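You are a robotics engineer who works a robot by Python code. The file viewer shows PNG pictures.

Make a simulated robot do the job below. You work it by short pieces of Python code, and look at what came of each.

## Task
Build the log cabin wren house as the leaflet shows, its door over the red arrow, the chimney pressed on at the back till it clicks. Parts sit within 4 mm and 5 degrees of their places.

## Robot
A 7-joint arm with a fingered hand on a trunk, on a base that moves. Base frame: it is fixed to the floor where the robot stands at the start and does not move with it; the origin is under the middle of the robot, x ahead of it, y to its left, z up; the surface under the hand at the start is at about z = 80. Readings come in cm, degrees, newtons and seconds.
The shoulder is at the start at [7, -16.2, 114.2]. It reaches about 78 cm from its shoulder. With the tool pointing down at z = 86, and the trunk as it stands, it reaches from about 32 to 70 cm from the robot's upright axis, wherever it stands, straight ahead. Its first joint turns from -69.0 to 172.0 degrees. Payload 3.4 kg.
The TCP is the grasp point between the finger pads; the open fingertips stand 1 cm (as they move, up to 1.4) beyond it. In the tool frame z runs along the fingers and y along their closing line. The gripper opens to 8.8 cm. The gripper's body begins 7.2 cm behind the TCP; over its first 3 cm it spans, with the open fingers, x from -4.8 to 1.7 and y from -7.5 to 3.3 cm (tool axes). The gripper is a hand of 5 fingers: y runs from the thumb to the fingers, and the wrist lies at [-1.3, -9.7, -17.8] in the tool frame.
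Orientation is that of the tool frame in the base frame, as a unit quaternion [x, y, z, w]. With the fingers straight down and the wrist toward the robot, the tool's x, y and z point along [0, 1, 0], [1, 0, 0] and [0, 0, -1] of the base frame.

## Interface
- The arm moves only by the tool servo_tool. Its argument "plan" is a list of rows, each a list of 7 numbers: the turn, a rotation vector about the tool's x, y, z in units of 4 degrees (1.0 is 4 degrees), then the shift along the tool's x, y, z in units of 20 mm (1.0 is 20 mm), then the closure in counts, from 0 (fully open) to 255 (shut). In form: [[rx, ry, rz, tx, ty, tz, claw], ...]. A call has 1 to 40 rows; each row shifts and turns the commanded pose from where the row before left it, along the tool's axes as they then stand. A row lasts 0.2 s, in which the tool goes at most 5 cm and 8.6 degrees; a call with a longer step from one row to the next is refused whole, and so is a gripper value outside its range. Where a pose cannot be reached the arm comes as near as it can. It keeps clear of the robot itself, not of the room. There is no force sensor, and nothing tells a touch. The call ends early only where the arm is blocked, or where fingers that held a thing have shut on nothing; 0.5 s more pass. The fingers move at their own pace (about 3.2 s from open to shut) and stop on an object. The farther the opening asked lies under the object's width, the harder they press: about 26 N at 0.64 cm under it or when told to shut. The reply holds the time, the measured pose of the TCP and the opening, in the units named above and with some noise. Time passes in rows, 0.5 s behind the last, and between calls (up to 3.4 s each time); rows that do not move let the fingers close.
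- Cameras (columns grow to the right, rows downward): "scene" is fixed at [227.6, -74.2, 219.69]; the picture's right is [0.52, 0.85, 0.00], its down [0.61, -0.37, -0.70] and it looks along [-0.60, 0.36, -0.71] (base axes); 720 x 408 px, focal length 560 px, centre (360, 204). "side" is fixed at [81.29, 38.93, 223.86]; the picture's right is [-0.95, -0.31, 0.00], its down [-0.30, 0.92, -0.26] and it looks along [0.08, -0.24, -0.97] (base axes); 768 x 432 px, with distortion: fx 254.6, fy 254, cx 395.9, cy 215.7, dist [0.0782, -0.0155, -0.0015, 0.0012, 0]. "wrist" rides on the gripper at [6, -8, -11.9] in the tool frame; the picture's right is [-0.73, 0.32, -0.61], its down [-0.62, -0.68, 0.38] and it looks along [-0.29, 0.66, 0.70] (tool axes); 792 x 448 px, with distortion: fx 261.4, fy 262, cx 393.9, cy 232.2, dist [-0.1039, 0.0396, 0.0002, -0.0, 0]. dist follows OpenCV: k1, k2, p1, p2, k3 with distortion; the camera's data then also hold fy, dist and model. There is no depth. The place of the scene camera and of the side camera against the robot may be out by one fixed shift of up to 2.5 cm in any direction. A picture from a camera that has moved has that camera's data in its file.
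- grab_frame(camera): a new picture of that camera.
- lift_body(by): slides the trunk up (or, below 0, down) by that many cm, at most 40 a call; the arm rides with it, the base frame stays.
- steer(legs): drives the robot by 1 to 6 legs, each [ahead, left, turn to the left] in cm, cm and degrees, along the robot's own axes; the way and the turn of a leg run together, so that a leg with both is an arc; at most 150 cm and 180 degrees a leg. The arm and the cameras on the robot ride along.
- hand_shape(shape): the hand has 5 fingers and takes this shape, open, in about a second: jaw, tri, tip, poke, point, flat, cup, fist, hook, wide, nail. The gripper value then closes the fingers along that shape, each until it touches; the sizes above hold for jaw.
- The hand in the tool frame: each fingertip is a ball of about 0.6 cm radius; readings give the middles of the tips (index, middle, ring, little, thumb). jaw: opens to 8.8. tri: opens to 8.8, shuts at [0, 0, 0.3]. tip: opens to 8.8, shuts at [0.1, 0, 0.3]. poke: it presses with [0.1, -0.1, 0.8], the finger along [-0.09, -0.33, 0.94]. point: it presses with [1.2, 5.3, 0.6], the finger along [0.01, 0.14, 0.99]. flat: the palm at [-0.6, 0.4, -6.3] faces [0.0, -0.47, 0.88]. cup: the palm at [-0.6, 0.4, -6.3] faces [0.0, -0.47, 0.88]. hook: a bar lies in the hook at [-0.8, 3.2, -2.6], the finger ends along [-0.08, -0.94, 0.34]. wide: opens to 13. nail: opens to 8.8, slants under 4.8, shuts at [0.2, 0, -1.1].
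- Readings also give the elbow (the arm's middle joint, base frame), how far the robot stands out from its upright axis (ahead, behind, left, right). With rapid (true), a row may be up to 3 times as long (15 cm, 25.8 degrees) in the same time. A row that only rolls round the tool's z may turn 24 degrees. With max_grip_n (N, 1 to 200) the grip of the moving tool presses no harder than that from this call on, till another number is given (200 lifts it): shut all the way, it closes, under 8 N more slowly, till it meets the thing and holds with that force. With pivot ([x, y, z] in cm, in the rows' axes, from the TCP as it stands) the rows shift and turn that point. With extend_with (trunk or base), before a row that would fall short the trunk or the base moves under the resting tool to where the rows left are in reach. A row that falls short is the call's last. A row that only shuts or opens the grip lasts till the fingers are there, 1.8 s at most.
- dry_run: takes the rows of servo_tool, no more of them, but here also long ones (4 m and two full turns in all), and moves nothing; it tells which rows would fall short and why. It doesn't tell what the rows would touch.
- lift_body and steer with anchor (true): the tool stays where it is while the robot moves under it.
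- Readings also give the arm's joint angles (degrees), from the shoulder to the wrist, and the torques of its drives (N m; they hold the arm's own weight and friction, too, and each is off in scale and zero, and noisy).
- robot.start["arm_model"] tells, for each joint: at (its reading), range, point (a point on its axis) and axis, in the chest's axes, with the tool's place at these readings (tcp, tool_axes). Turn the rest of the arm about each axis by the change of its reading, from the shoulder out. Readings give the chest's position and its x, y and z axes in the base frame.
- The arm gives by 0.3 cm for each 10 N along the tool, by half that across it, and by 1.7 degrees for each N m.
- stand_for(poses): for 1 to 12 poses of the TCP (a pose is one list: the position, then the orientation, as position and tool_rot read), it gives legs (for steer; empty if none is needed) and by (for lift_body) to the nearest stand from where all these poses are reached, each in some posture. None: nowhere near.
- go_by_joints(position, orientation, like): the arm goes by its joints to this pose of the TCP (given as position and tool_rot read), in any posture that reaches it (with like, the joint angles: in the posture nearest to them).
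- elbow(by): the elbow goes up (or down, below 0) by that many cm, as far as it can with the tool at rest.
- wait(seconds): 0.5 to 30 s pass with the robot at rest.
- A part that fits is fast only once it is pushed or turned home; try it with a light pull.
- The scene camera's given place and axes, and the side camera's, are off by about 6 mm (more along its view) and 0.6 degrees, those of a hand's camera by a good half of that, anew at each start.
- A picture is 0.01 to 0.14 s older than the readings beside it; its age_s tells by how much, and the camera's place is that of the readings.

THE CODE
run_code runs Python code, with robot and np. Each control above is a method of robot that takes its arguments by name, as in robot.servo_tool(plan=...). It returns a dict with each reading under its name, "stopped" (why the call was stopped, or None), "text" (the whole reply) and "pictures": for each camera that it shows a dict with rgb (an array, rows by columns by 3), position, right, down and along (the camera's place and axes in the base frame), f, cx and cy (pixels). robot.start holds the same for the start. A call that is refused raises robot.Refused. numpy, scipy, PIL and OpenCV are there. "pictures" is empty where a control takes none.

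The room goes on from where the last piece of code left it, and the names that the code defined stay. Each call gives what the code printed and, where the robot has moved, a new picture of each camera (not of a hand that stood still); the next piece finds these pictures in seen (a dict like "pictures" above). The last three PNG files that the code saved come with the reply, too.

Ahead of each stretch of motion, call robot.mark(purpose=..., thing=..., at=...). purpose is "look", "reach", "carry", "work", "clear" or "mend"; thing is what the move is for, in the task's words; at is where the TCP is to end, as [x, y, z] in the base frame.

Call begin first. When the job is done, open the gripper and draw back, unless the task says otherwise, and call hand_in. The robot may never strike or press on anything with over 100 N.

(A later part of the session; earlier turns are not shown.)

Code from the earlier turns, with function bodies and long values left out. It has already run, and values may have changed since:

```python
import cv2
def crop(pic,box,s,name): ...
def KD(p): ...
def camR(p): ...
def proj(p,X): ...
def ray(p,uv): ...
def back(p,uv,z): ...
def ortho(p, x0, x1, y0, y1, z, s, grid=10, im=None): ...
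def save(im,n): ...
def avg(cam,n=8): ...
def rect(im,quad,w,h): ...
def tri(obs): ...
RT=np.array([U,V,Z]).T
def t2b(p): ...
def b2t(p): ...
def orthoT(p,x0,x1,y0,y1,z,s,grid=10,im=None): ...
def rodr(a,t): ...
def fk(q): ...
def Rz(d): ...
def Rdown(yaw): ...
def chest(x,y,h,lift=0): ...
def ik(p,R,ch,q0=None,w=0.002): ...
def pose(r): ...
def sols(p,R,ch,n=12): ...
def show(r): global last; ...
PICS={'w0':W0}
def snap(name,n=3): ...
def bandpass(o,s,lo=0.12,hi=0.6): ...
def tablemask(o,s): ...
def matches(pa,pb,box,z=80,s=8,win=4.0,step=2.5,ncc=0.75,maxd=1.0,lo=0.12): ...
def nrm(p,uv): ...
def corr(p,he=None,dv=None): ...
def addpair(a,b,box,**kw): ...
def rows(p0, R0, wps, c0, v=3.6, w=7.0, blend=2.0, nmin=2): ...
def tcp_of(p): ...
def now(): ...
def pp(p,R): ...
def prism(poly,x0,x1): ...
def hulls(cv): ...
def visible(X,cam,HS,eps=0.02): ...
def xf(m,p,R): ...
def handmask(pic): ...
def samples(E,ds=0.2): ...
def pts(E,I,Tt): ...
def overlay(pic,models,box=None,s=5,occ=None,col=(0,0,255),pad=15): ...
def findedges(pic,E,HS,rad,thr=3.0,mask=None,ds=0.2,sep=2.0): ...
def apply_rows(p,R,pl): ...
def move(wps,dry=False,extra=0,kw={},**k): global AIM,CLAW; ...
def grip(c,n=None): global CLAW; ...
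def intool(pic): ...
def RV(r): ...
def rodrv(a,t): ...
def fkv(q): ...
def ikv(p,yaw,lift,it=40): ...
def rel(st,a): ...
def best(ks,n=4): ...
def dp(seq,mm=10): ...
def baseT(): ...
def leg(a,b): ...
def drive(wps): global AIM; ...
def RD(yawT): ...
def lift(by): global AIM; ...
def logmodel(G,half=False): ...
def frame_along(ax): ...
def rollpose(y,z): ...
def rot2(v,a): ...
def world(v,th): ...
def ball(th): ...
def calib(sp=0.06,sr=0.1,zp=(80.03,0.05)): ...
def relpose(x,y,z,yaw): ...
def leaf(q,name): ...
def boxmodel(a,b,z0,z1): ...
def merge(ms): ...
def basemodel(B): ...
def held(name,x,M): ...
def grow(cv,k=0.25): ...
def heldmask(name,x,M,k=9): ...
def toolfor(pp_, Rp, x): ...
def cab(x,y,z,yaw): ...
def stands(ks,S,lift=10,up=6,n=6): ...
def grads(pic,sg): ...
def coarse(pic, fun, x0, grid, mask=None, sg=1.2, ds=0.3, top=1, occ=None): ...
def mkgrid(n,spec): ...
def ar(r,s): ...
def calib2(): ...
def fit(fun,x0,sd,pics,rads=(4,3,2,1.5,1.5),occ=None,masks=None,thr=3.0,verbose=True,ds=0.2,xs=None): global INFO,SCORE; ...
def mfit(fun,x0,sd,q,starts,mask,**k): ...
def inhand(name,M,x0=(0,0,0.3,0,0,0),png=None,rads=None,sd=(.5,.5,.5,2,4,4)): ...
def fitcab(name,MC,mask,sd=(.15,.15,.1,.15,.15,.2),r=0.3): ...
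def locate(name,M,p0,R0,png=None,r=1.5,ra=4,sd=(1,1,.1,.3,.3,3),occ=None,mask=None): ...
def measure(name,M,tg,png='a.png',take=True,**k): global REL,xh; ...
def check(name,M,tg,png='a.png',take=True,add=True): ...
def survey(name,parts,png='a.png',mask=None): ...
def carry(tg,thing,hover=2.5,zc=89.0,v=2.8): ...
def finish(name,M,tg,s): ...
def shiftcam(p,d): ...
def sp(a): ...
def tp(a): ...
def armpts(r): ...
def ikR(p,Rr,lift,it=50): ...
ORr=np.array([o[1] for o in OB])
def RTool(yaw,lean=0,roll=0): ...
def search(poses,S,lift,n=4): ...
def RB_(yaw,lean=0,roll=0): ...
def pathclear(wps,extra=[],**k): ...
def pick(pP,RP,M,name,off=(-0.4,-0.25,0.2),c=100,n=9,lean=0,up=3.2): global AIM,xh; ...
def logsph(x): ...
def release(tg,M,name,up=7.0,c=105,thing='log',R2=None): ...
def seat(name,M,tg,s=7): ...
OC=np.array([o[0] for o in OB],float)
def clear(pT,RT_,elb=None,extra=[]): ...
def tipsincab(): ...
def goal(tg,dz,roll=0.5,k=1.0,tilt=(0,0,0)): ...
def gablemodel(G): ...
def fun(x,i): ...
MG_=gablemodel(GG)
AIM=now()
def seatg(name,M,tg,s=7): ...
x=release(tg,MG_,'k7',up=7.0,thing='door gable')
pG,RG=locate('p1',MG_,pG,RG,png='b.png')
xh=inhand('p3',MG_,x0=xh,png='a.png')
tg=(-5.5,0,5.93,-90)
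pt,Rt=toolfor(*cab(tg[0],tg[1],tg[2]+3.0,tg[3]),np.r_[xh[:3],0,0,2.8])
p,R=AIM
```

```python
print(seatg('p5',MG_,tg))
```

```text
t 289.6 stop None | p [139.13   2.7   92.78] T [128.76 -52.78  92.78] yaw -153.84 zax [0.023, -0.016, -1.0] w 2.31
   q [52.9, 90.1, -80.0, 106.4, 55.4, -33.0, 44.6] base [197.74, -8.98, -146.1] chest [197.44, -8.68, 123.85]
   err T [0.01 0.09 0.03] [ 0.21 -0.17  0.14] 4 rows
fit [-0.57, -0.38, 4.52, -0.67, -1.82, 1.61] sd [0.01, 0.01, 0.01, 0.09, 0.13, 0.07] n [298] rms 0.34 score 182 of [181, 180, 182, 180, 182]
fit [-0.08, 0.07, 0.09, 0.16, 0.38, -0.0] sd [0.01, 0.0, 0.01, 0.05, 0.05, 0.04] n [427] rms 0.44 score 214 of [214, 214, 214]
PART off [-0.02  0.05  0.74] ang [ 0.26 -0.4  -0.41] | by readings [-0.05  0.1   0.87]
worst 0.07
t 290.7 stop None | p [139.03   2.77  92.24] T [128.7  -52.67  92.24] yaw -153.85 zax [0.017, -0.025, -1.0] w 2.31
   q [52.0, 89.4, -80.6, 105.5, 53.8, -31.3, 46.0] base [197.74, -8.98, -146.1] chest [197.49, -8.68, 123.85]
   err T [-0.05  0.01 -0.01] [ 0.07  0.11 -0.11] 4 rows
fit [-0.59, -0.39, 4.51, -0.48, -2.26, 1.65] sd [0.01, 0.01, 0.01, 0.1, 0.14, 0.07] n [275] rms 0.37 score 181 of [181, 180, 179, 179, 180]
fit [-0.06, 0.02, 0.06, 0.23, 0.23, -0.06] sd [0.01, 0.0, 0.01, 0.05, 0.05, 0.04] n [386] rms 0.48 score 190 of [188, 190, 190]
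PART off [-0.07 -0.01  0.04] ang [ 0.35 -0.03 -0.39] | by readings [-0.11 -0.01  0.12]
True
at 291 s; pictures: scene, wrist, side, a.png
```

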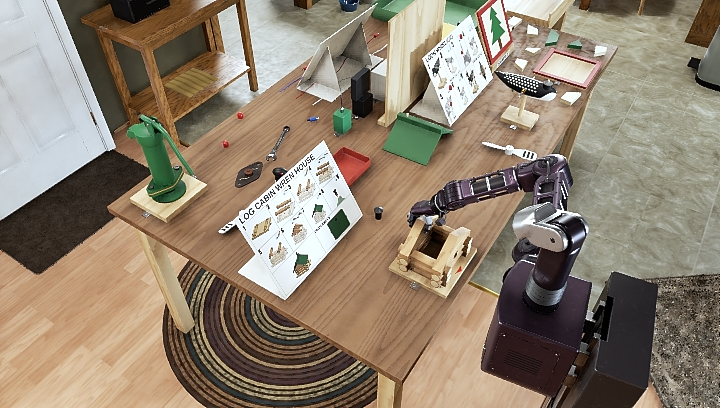

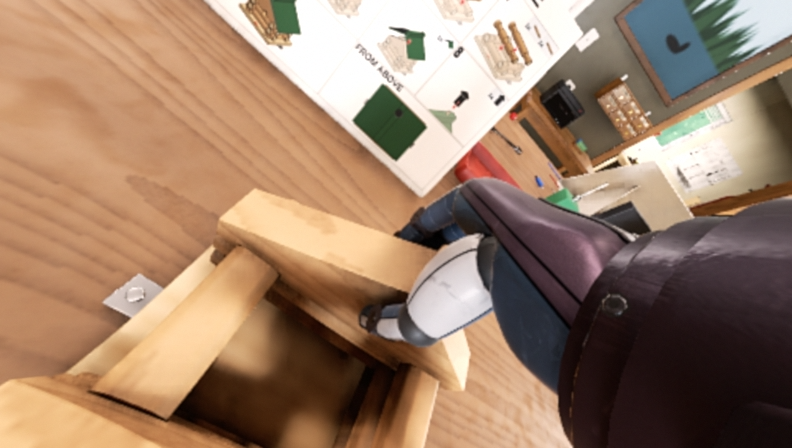

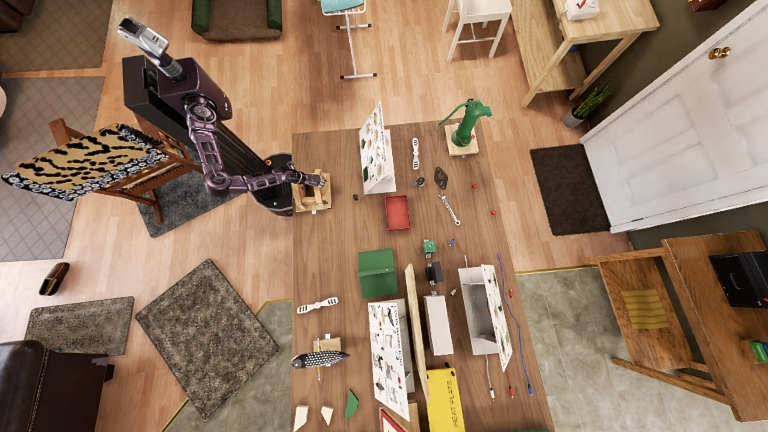

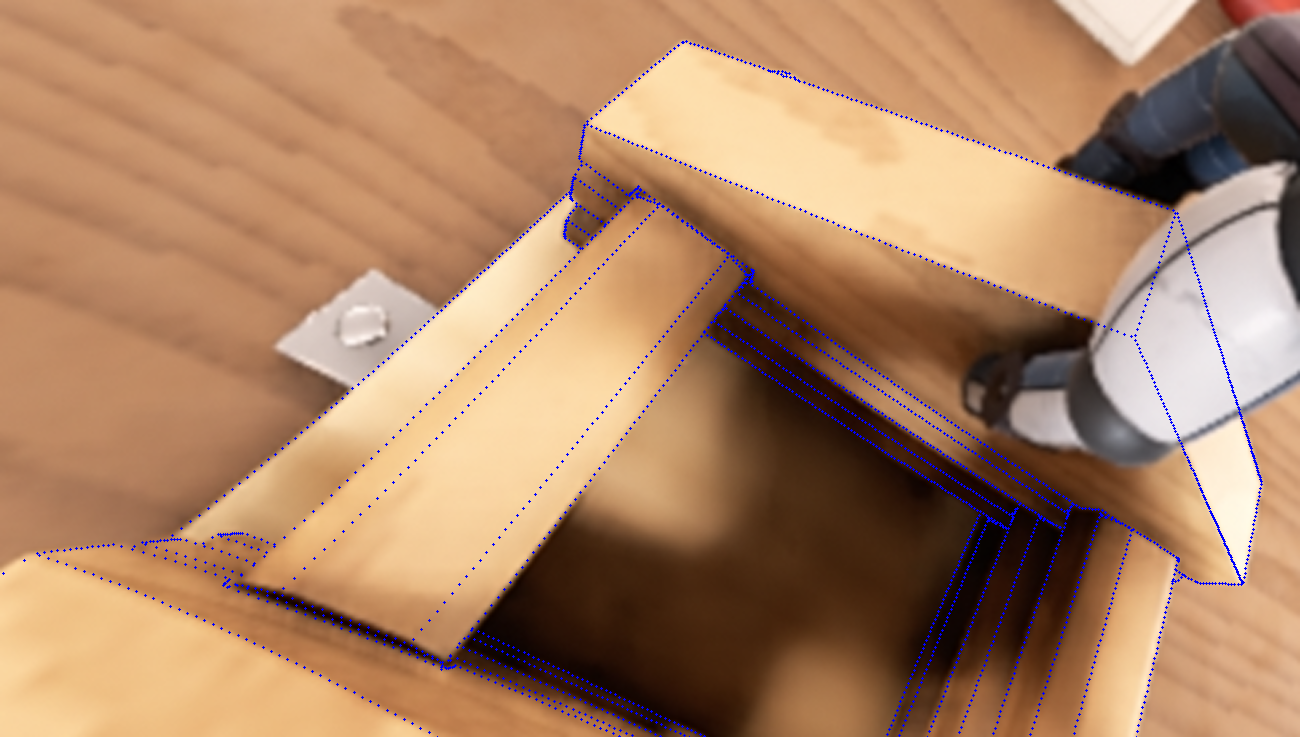

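```python
snap('p6',12)
x=release(tg,MG_,'p7',up=7.0,thing='plain gable')
snap('p8',12)
def rectify(pic,o,ex,ey,w,h,s):
    q=corr(pic); g=np.stack(np.meshgrid(np.arange(int(w*s))/s,np.arange(int(h*s))/s),-1).reshape(-1,2)
    uv=proj(q,o+g[:,:1]*ex+g[:,1:]*ey).reshape(int(h*s),int(w*s),2).astype(np.float32)
    return cv2.remap(q['rgb'],uv[...,0],uv[...,1],cv2.INTER_LANCZOS4)
ey=t2b([0.5,0,-0.866]); ex=t2b([0,1,0]); o=t2b([105,-82,80])-ey*22
save(np.vstack([rectify(PICS[n],o,ex,ey,35,22,36) for n in ('p6','p8')]),'b.png')
```

```text
t 291.9 stop None | p [139.01   2.79  92.21] T [128.69 -52.65  92.21] yaw -153.85 zax [0.017, -0.025, -1.0] w 5.41
   q [52.0, 89.5, -80.6, 105.6, 53.7, -31.3, 46.1] base [197.74, -8.98, -146.1] chest [197.46, -8.68, 123.85]
   tips [[0.49, 3.21, 0.39], [-1.03, 3.23, 0.33]] [0.01, -3.28, 0.22]
t 293.4 stop None | p [139.23   2.73  99.08] T [128.86 -52.79  99.08] yaw -153.85 zax [0.001, 0.002, -1.0] w 5.65
   q [56.7, 94.5, -73.1, 112.3, 62.6, -42.5, 39.3] base [197.74, -8.98, -146.1] chest [197.46, -8.69, 123.85]
   err T [ 0.2   0.01 -0.02] [ 0.01 -0.13 -0.16] 5 rows
fit [0.03, 0.07, 0.05, 0.06, 0.12, -0.17, -0.03, 0.0, 0.08, 0.07, 0.19, -0.24] sd [0.01, 0.01, 0.01, 0.07, 0.04, 0.04, 0.01, 0.01, 0.02, 0.14, 0.12, 0.07] n [820] rms 0.40 score 451
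SEAT off [-0.03  0.    0.08] ang [ 0.07  0.19 -0.24]
at 293 s; pictures: scene, wrist, side, a.png, b.png
```

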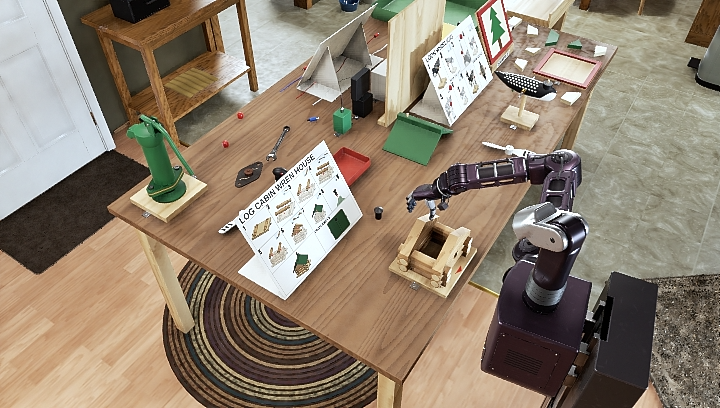

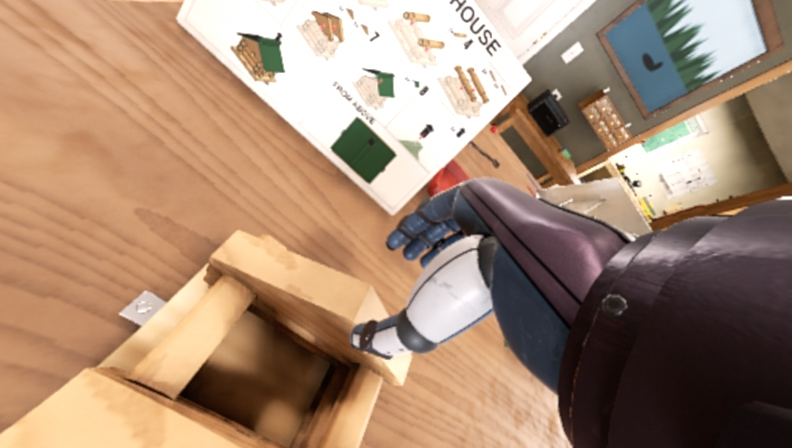

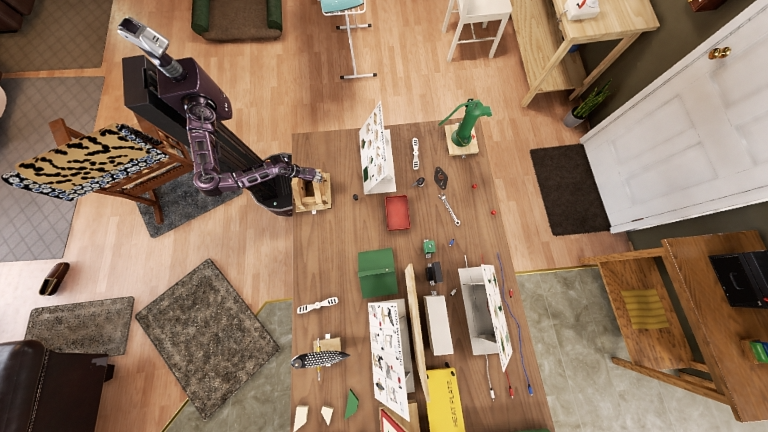

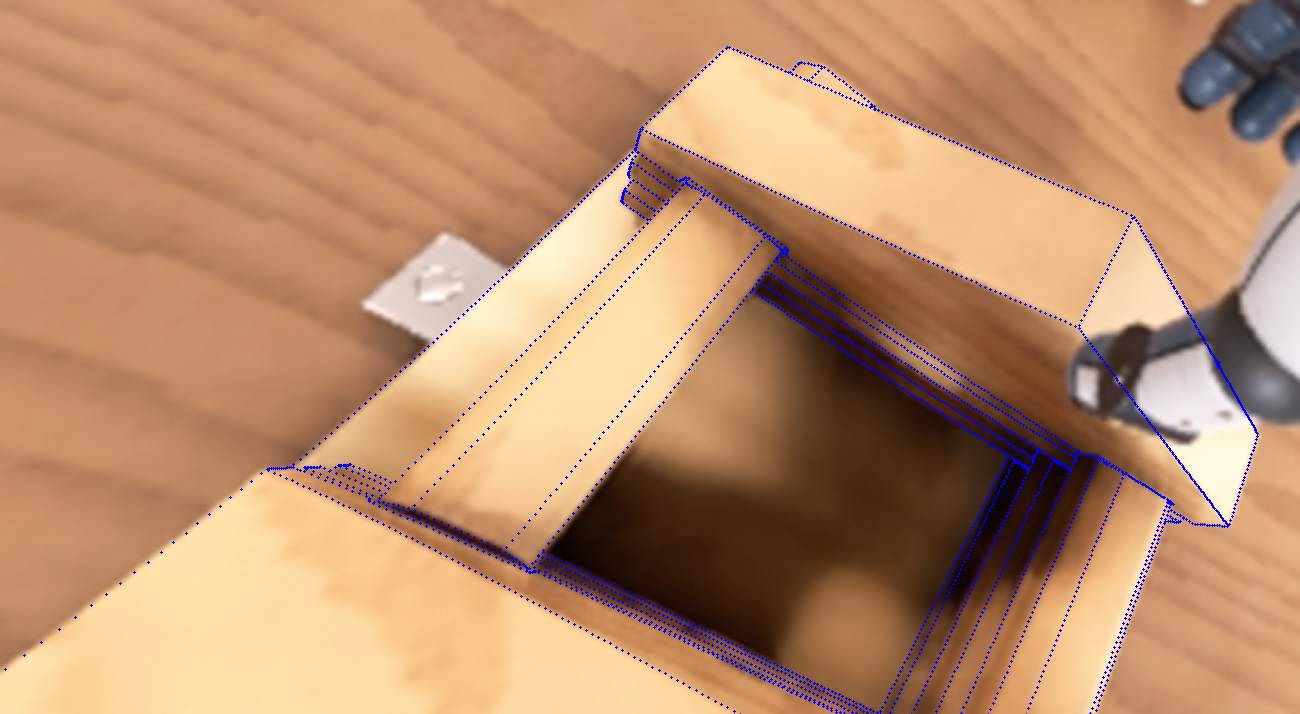

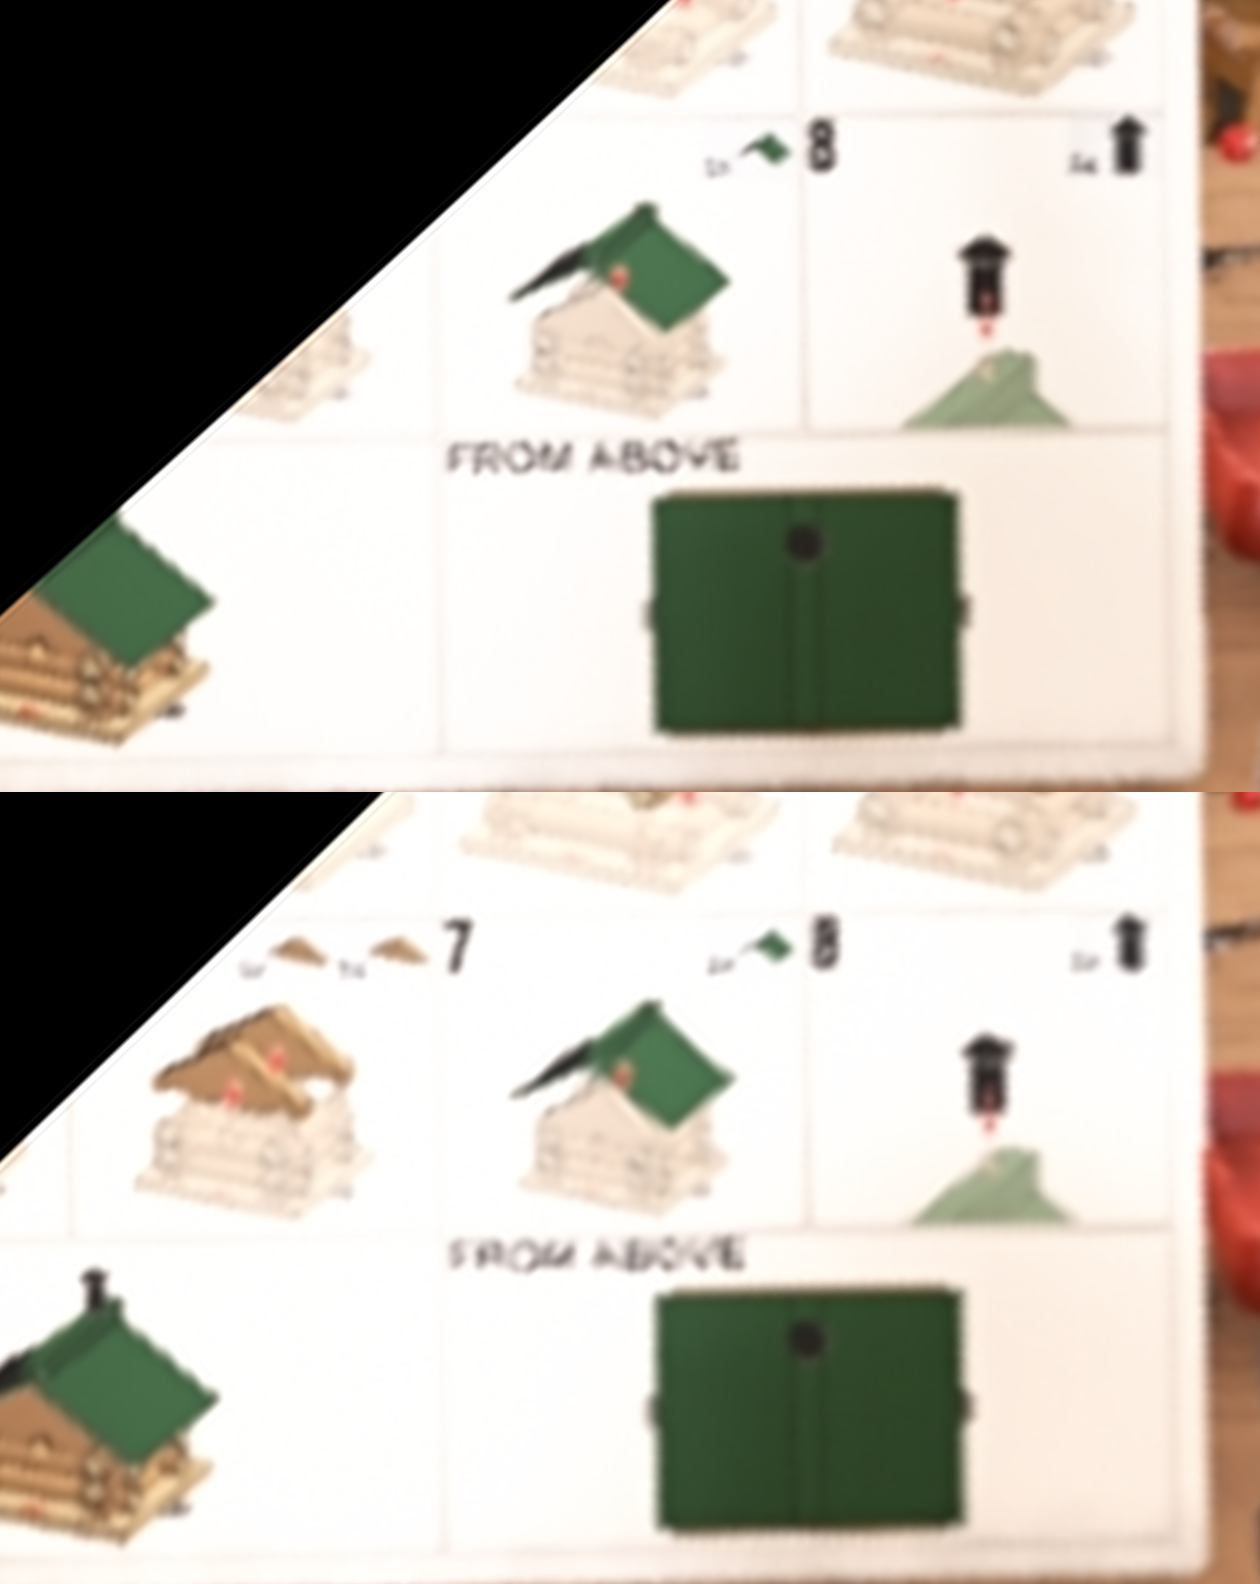

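```python
def greens(p):
    f=p['rgb'].astype(int); return (f[...,1]>f[...,0]+12)&(f[...,1]>f[...,2]+8)
c=t2b([100,-1.8,85]); L=[]
for n,p in PICS.items():
    if p['rgb'].shape[1]!=792: continue
    q=corr(p); X=np.array([t2b([100+a,-1.8+b,88-abs(b)*.62]) for a in np.linspace(-9,9,10) for b in np.linspace(-11,11,12)])
    cc=(X-q['position'])@camR(q).T; ok=(cc[:,2]>0)&(np.hypot(cc[:,0],cc[:,1])<2*cc[:,2]); uv=proj(q,X).round().astype(int)
    ok&=(uv[:,0]>=0)&(uv[:,0]<792)&(uv[:,1]>=0)&(uv[:,1]<448)
    g=greens(p)[uv[ok,1],uv[ok,0]].sum()
    if g>8: L.append(n); print(n,g,b2t(q['position']))
ims=[cv2.putText(cv2.resize(PICS[n]['rgb'],(528,299)),n,(5,25),0,1,(255,0,0),2) for n in L[:15]]
while len(ims)%3: ims.append(ims[0]*0)
save(np.vstack([np.hstack(ims[i:i+3]) for i in range(0,len(ims),3)]),'a.png')
```

```text
code91:7: RuntimeWarning: invalid value encountered in cast
  cc=(X-q['position'])@camR(q).T; ok=(cc[:,2]>0)&(np.hypot(cc[:,0],cc[:,1])<2*cc[:,2]); uv=proj(q,X).round().astype(int)
f20 30 [134.93  -8.87 104.89]
g0 92 [117.57  44.02 119.37]
g3 11 [119.65  40.72  97.74]
g4 85 [115.75  43.97 118.94]
g6 27 [147.49 -48.81 102.73]
g7 40 [147.76 -49.12 100.61]
g8 37 [147.77 -49.39 100.37]
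c0 12 [124.94 -28.03 106.77]
k1 44 [129.73   8.28 103.17]
k4 88 [133.66   0.56 109.02]
at 293 s; pictures: a.png
```

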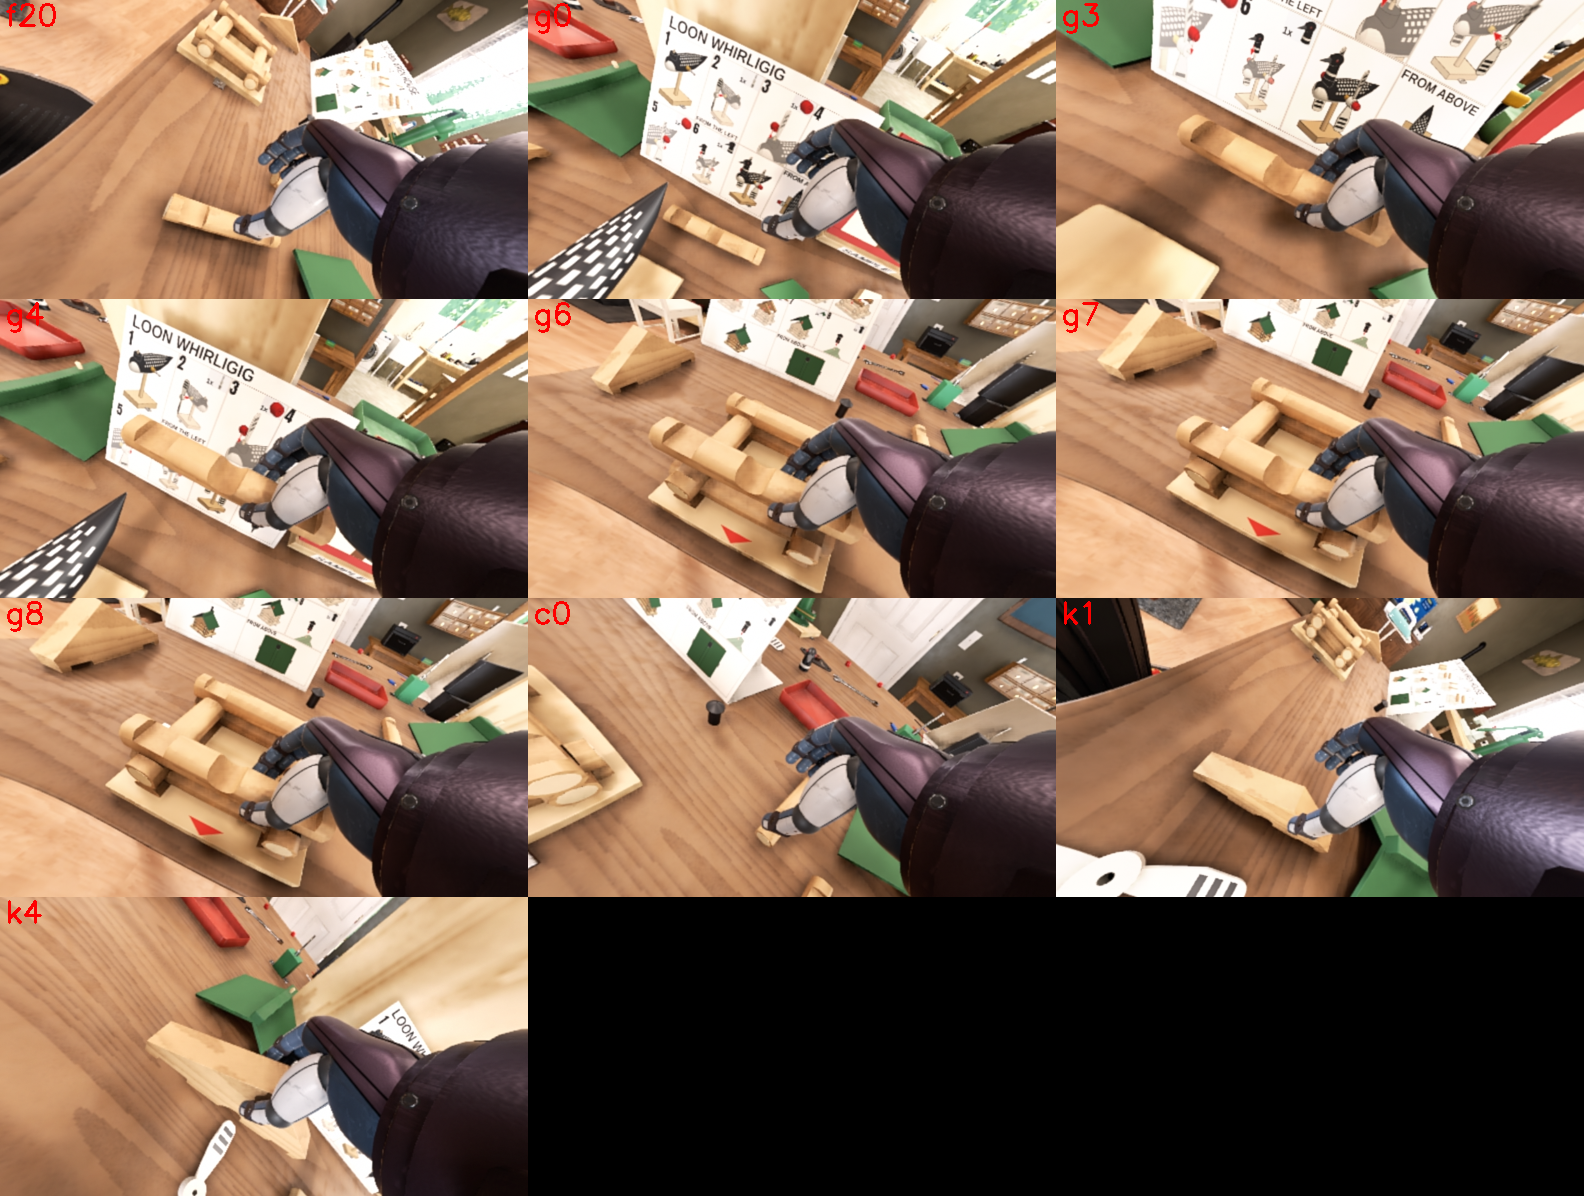

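```python
def bright(im,g=0.7): return (255*(im/255)**g).astype(np.uint8)
crop(bright(PICS['k4']['rgb']),(285,105,465,245),7,'a.png')
crop(bright(PICS['g4']['rgb']),(0,80,190,250),6,'b.png')
crop(bright(PICS['k1']['rgb']),(430,300,590,448),6,'c.png')
```

```text
at 293 s; pictures: a.png, b.png, c.png
```

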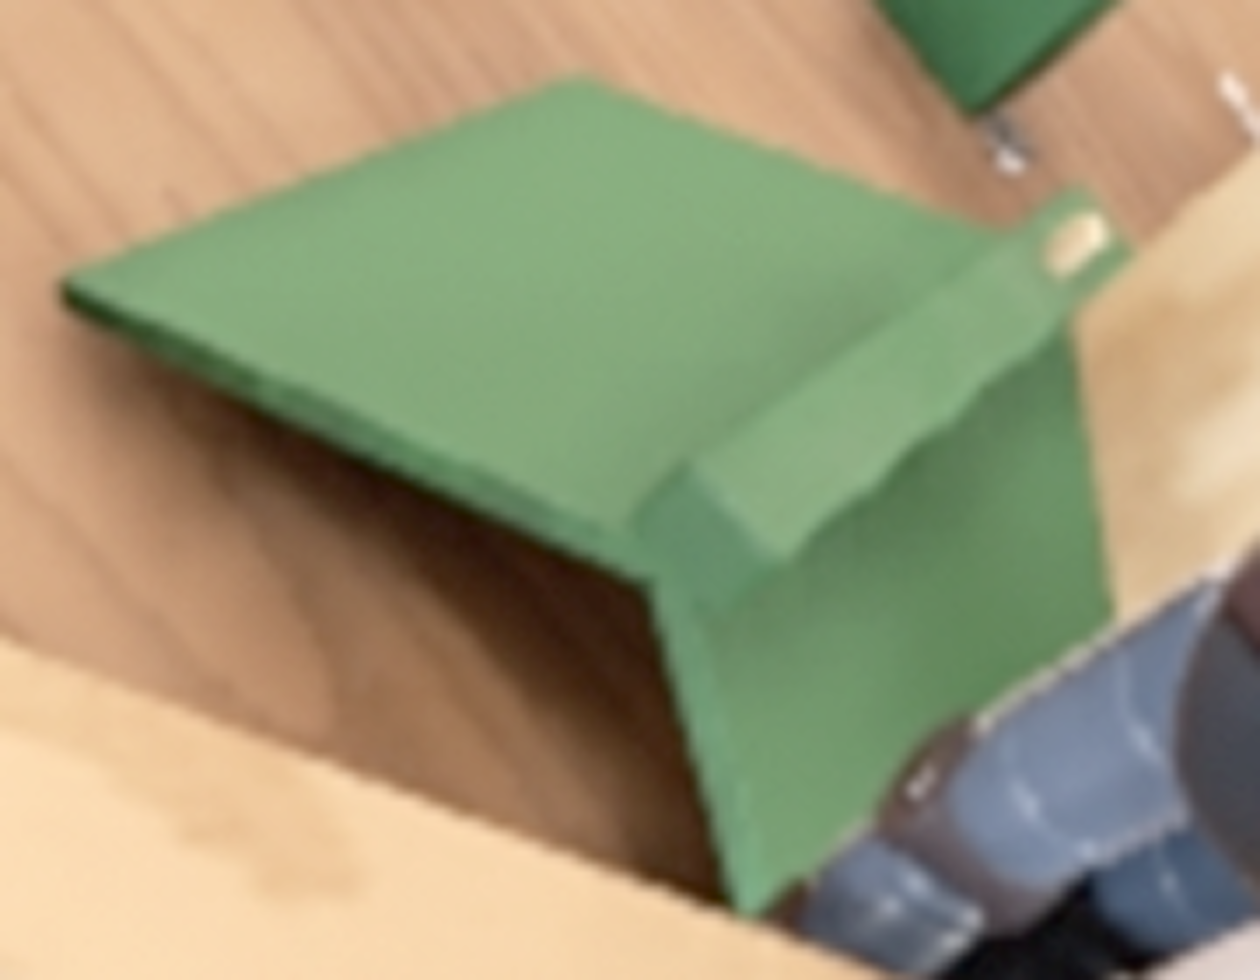

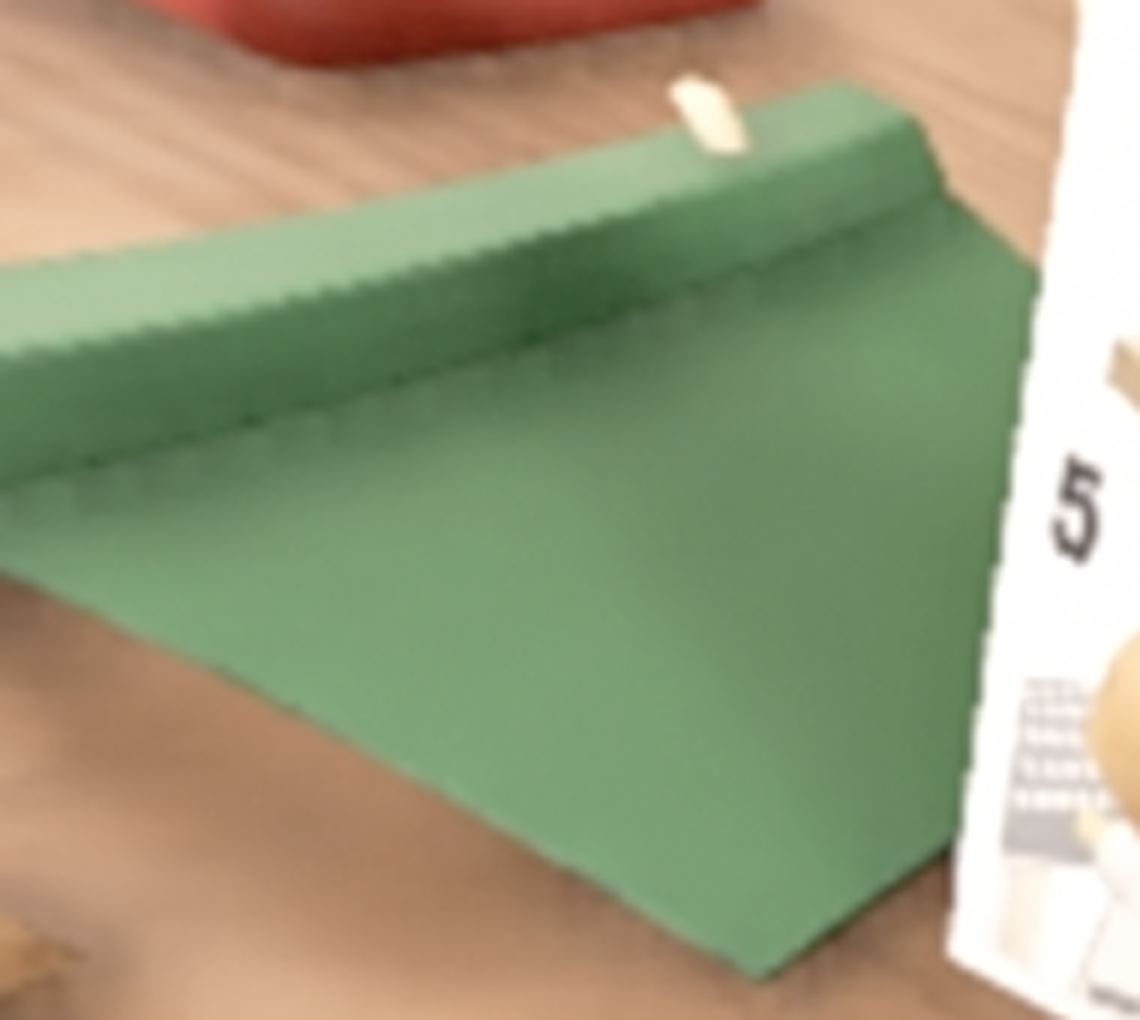

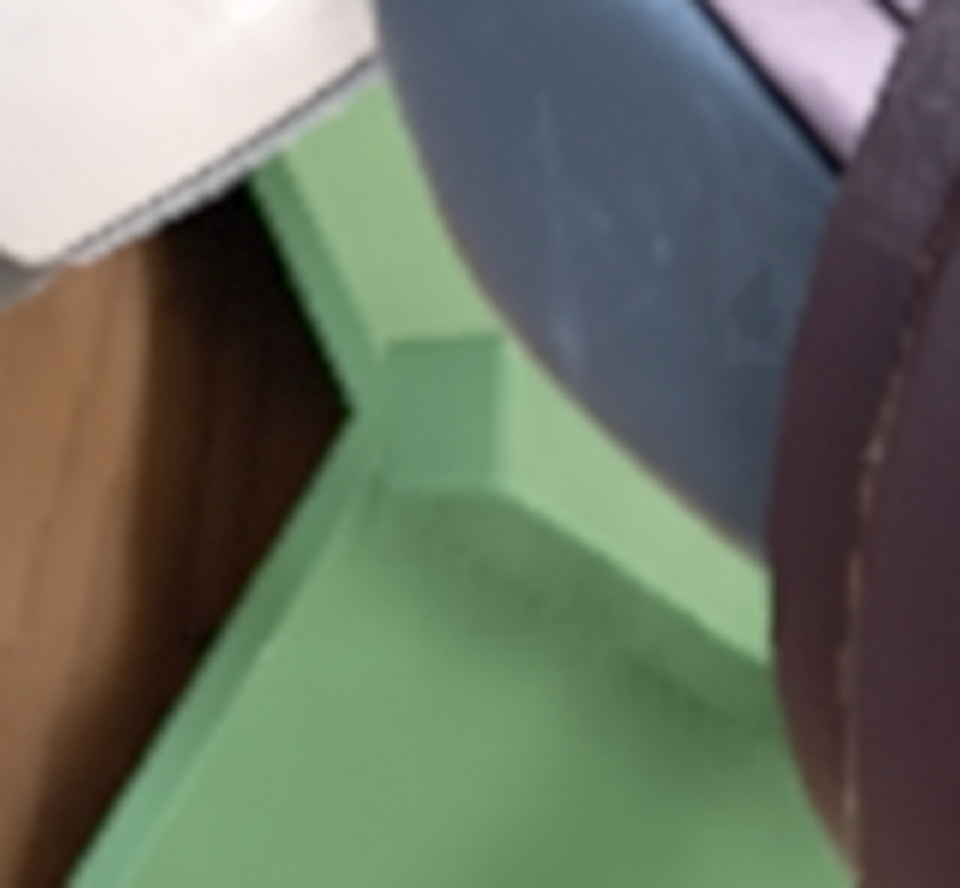

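```python
def roofmodel(a=9.5,w=11.8,s=0.62,t=0.6,b=1.0,h=2.2,e=1.0):
    c=1/np.hypot(1,s); tv=t/c; E=[]; cv=[]
    for g in (-1,1):
        yo=w+e*t*s*c
        P=[(0,0),(g*w,-s*w),(g*yo,tv-s*yo),(g*b,tv-s*b),(g*b,h),(0,h)]
        for x in (-a,a): E+=[[(x,*P[i]),(x,*P[i+1])] for i in range(5)]
        E+=[[(-a,*P[i]),(a,*P[i])] for i in range(1,5)]
        cv.append(np.array([(x,*p) for x in (-a,a) for p in [P[0],P[1],P[2],(0,tv)]],float))
    cv.append(np.array([(x,y,z) for x in (-a,a) for y in (-b,b) for z in (tv-s*b,h)],float))
    return np.array(E,float),cv
k4,g4,k1=[corr(PICS[n]) for n in ('k4','g4','k1')]
U=lambda x,y,o,s:(o[0]+(x+.5)/s-.5,o[1]+(y+.5)/s-.5)
for nm,ob in dict(apex=[(k4,U(648,582,(285,105),7)),(k1,U(357,410,(430,300),6))],r1=[(k4,U(688,460,(285,105),7)),(k1,U(500,337,(430,300),6))],r2=[(k4,U(785,562,(285,105),7)),(k1,U(500,488,(430,300),6))],
   rb1=[(k4,U(1075,185,(285,105),7)),(g4,U(842,78,(0,80),6))],rb2=[(k4,U(1135,252,(285,105),7)),(g4,U(918,118,(0,80),6))],pegt=[(k4,U(1095,228,(285,105),7)),(g4,U(690,90,(0,80),6))],pegb=[(k4,U(1064,257,(285,105),7)),(g4,U(727,143,(0,80),6))]).items():
    X,e=tri(ob); print(nm,b2t(X),e)
print(b2t(back(k4,U(62,305,(285,105),7),80.03)[0]),b2t(back(g4,U(762,980,(0,80),6),80.03)[0]))
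```

```text
apex [108.43  -2.07  87.03] [array([ 0.2, -0.1]), array([-0.2, -0.1])]
r1 [108.3   -3.19  89.35] [array([ 0.3, -0.1]), array([-0.4, -0.2])]
r2 [108.49  -0.79  89.73] [array([-0.4,  0.2]), array([0.7, 0.4])]
rb1 [89.97 -4.37 89.83] [array([ 0.1, -0.2]), array([0.1, 0.2])]
rb2 [89.85 -2.15 89.88] [array([-0.3,  0.4]), array([-0.2, -0.6])]
pegt [93.94 -2.89 91.3 ] [array([-0.1,  0.1]), array([-0.1, -0.2])]
pegb [93.85 -2.82 90.13] [array([-0.4,  0.7]), array([-0.3, -1. ])]
[109.51 -14.03  80.03] [107.96   9.94  80.03]
at 293 s; pictures: none, as the robot has not moved
```

```python
names=['k4','g4','g0','k1','f20','g7','g3','c0']; Q=[corr(PICS[n]) for n in names]
def gmask(p,k=9):
    g=cv2.morphologyEx(greens(p).astype(np.uint8),cv2.MORPH_OPEN,np.ones((3,3),np.uint8))
    return (cv2.dilate(g,np.ones((k,k),np.uint8))==0)|handmask(p)
MK=[gmask(q) for q in Q]
def funr(x,i):
    d=x[11+3*i:14+3*i]
    return xf(roofmodel(*x[4:11]),t2b(np.r_[x[:2],80.03+x[2]+x[5]*x[6]]+d),RT@Rz(x[3]))
x0=np.r_[99.2,-2.6,0,3.7,9.3,12,0.6,0.6,1.15,2.6,1,np.zeros(3*len(Q))]
xr=fit(funr,x0,[.5,.5,.02,1,.5,.5,.05,.2,.2,.3,.1]+[.08]*3*len(Q),Q,masks=MK,rads=(5,4,3,2,1.5,1.5),thr=2)
ims=[overlay(Q[i],[funr(xr,i)]) for i in (0,1,3,5)]
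ims=[cv2.resize(m,(700,560),interpolation=cv2.INTER_AREA) for m in ims]
save(np.vstack([np.hstack(ims[:2]),np.hstack(ims[2:])]),'a.png')
```

```text
fit [99.41, -2.5, 0.03, 3.82, 9.5, 11.92, 0.61, 0.76, 1.11, 2.4, 1.08, 0.08, -0.06, 0.09, -0.02, -0.07, 0.1, 0.01, 0.02, -0.02, -0.01, 0.02, -0.01, 0.09, 0.01, 0.01, -0.05, 0.16, 0.16, 0.02, -0.07, 0.11, -0.1, -0.01, 0.05] sd [0.04, 0.03, 0.02, 0.05, 0.01, 0.02, 0.0, 0.01, 0.01, 0.02, 0.04, 0.05, 0.03, 0.04, 0.04, 0.05, 0.04, 0.04, 0.05, 0.04, 0.06, 0.04, 0.05, 0.05, 0.04, 0.05, 0.06, 0.05, 0.03, 0.04, 0.07, 0.04, 0.05, 0.05, 0.07] n [580, 371, 408, 192, 205, 251, 44, 94] rms 0.32 score 943
at 293 s; pictures: a.png
```

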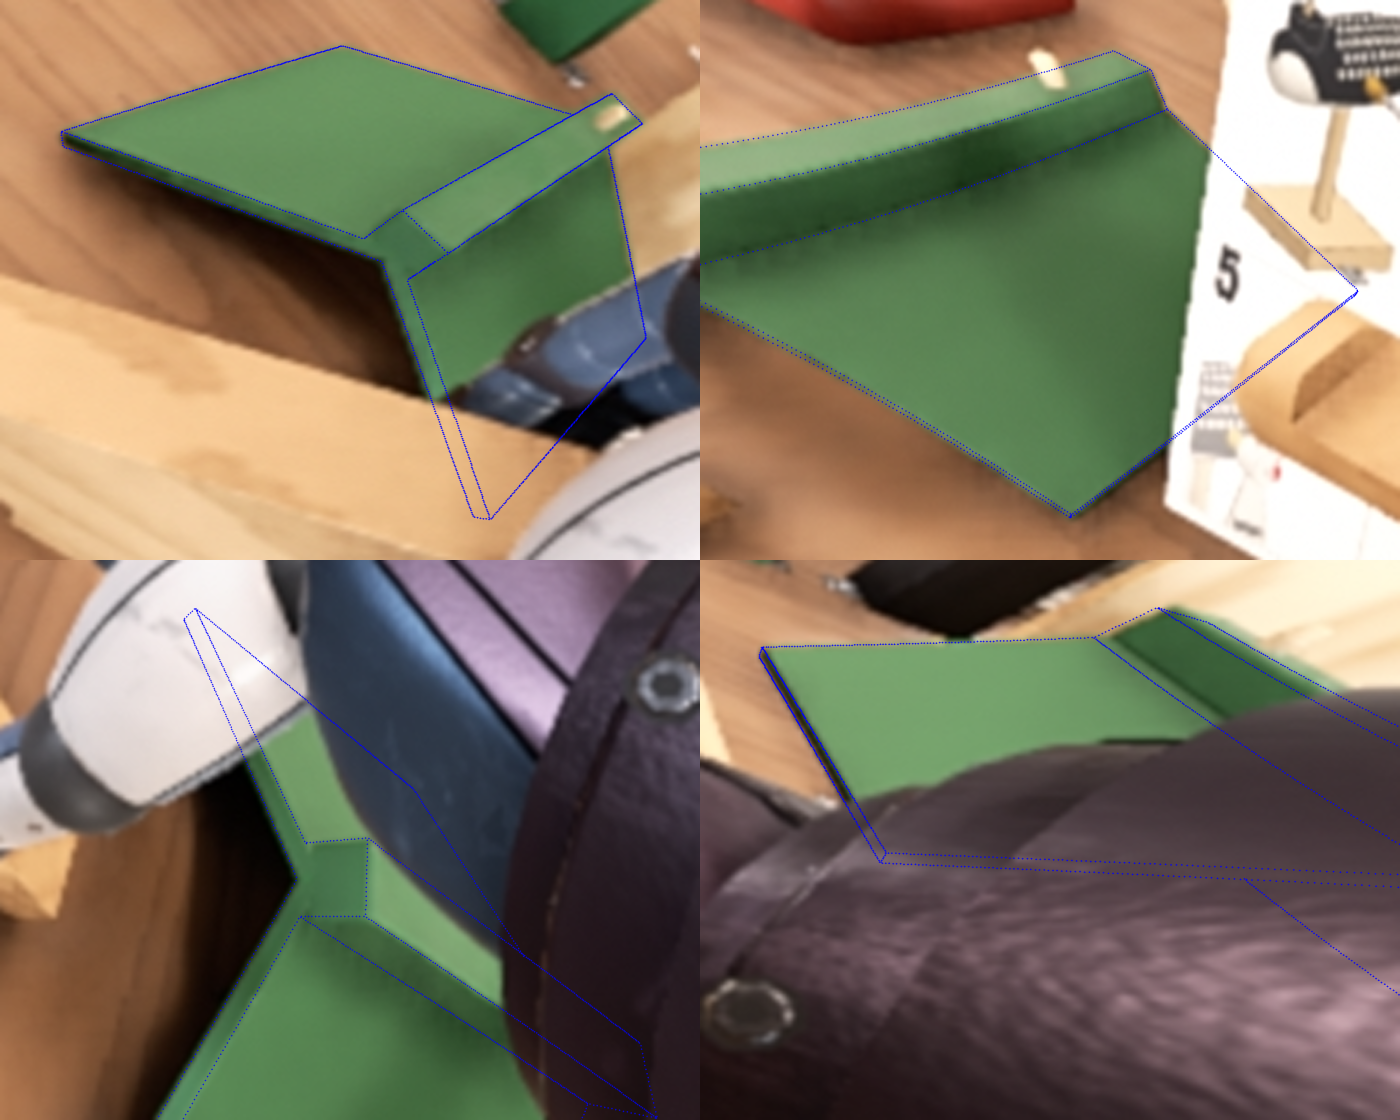

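```python
MR=roofmodel(9.5,11.92,0.615,0.77,1.1,2.4,1.0)
pR,RR=t2b([99.41,-2.5,87.38]),RT@Rz(3.82)
keep=~(((np.abs(OC[:,1])<4)&(OC[:,0]>88)&(OC[:,2]<91))); print(np.c_[OC,ORr][~keep]); OC,ORr=OC[keep],ORr[keep]
S=np.array([[u,v,h] for u in range(160,176,2) for v in range(-40,16,4) for h in range(180,246,5)],float)
poses=[((100,-2.8,88.6),RTool(274)),((100,-2.8,96),RTool(274)),((112,-18,103),RTool(274)),((133,-45,107),RTool(274)),((135,-52.3,104),RTool(274)),((135,-52.3,96.8),RTool(274))]
for l in (10,16,22): search(poses,S,l,4)
```

```text
[[113.4   0.3  80.7   1.9]
 [115.4   0.3  81.9   1.9]
 [117.4   0.3  83.1   1.9]
 [119.4   0.3  84.3   1.9]
 [121.4   0.3  85.5   1.9]
 [123.4   0.3  86.7   1.9]
 [125.4   0.3  85.5   1.9]
 [127.4   0.3  84.3   1.9]
 [129.4   0.3  83.1   1.9]
 [131.4   0.3  81.9   1.9]
 [133.4   0.3  80.7   1.9]
 [ 89.6  -1.5  88.5   1.5]
 [ 91.6  -1.5  88.5   1.5]
 [ 93.6  -1.5  88.5   1.5]
 [ 95.6  -1.5  88.5   1.5]
 [ 97.6  -1.5  88.5   1.5]
 [ 99.6  -1.5  88.5   1.5]
 [101.6  -1.5  88.5   1.5]
 [103.6  -1.5  88.5   1.5]
 [105.6  -1.5  88.5   1.5]
 [107.6  -1.5  88.5   1.5]]
  lift 10 [168.   8. 245.] [18. 21. 28. 16. 21. 28.] clear [np.float64(12.0), np.float64(15.4), np.float64(22.6), np.float64(37.4), np.float64(40.4), np.float64(37.7)]
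  lift 10 [166.   8. 245.] [28. 24. 29. 16. 20. 27.] clear [np.float64(11.9), np.float64(10.6), np.float64(22.6), np.float64(37.6), np.float64(40.2), np.float64(37.2)]
  lift 10 [166.   8. 240.] [23. 23. 25. 16. 21. 24.] clear [np.float64(6.9), np.float64(10.4), np.float64(21.0), np.float64(37.4), np.float64(40.7), np.float64(38.2)]
  lift 10 [168.   4. 245.] [18. 17. 31. 16. 18. 25.] clear [np.float64(12.3), np.float64(15.8), np.float64(24.4), np.float64(37.6), np.float64(39.6), np.float64(36.3)]
  lift 16 [166.   8. 245.] [20. 26. 38. 19. 26. 24.] clear [np.float64(12.3), np.float64(15.6), np.float64(26.7), np.float64(38.7), np.float64(42.5), np.float64(40.7)]
  lift 16 [162.   8. 240.] [32. 32. 36. 18. 25. 19.] clear [np.float64(6.8), np.float64(10.3), np.float64(24.8), np.float64(38.8), np.float64(42.5), np.float64(40.9)]
  lift 16 [166.   4. 240.] [18. 24. 37. 18. 23. 31.] clear [np.float64(12.4), np.float64(15.6), np.float64(26.5), np.float64(38.7), np.float64(41.4), np.float64(38.9)]
  lift 16 [164.   4. 240.] [24. 24. 39. 17. 22. 30.] clear [np.float64(12.1), np.float64(10.7), np.float64(26.5), np.float64(38.9), np.float64(41.2), np.float64(38.6)]
  lift 22 [162.   4. 240.] [24. 33. 33. 20. 28. 27.] clear [np.float64(12.3), np.float64(10.7), np.float64(27.7), np.float64(40.3), np.float64(43.6), np.float64(42.0)]
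  lift 22 [160.   4. 240.] [30. 28. 32. 19. 27. 26.] clear [np.float64(12.0), np.float64(10.5), np.float64(26.4), np.float64(40.5), np.float64(43.4), np.float64(41.6)]
  lift 22 [162.   0. 240.] [21. 26. 28. 18. 24. 33.] clear [np.float64(17.7), np.float64(15.8), np.float64(29.0), np.float64(40.6), np.float64(42.6), np.float64(40.2)]
  lift 22 [162.   0. 230.] [20. 25. 40. 18. 25. 21.] clear [np.float64(17.7), np.float64(15.6), np.float64(27.6), np.float64(39.5), np.float64(42.9), np.float64(41.1)]
at 293 s; pictures: none, as the robot has not moved
```

```python
c=t2b([109.8,-46.3,82.2]); L=[]
for n,p in PICS.items():
    if p['rgb'].shape[1]!=792: continue
    q=corr(p); cc=(c-q['position'])@camR(q).T
    if cc[2]<=0 or np.hypot(*cc[:2])>1.7*cc[2]: continue
    u,v=proj(q,c)[0].round().astype(int)
    if 28<u<764 and 28<v<420 and not handmask(p)[v,u]: L.append((np.linalg.norm(cc),n,u,v))
L.sort(); print([(round(d),n,b2t(PICS[n]['position']).round().tolist()) for d,n,u,v in L[:20]])
ims=[cv2.putText(cv2.resize(bright(PICS[n]['rgb'][v-28:v+28,u-28:u+28],0.55),None,fx=5.5,fy=5.5,interpolation=cv2.INTER_CUBIC),n,(5,25),0,1,(255,0,0),2) for d,n,u,v in L[:20]]
while len(ims)%5: ims.append(ims[0]*0)
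save(np.vstack([np.hstack(ims[i:i+5]) for i in range(0,len(ims),5)]),'a.png'); LC=L
```

```text
[(32, 'c2', [115.0, -17.0, 94.0]), (34, 'c1', [115.0, -17.0, 98.0]), (34, 'c0', [125.0, -28.0, 107.0]), (38, 's6', [142.0, -46.0, 102.0]), (42, 's4', [148.0, -58.0, 95.0]), (42, 'g8', [148.0, -49.0, 100.0]), (42, 'g7', [148.0, -49.0, 100.0]), (42, 's3', [148.0, -58.0, 96.0]), (43, 'g6', [147.0, -49.0, 103.0]), (43, 'g5', [131.0, -38.0, 119.0]), (44, 's2', [149.0, -58.0, 99.0]), (60, 'k2', [130.0, 8.0, 97.0]), (60, 'k3', [130.0, 8.0, 97.0]), (62, 'k1', [130.0, 8.0, 103.0]), (80, 'w0', [37.0, -27.0, 108.0]), (87, 'h2b', [25.0, -51.0, 99.0]), (87, 'h2', [25.0, -51.0, 99.0]), (87, 'h5', [25.0, -51.0, 99.0]), (87, 'd1', [26.0, -37.0, 106.0]), (89, 'h1', [25.0, -51.0, 108.0])]
at 293 s; pictures: a.png
```

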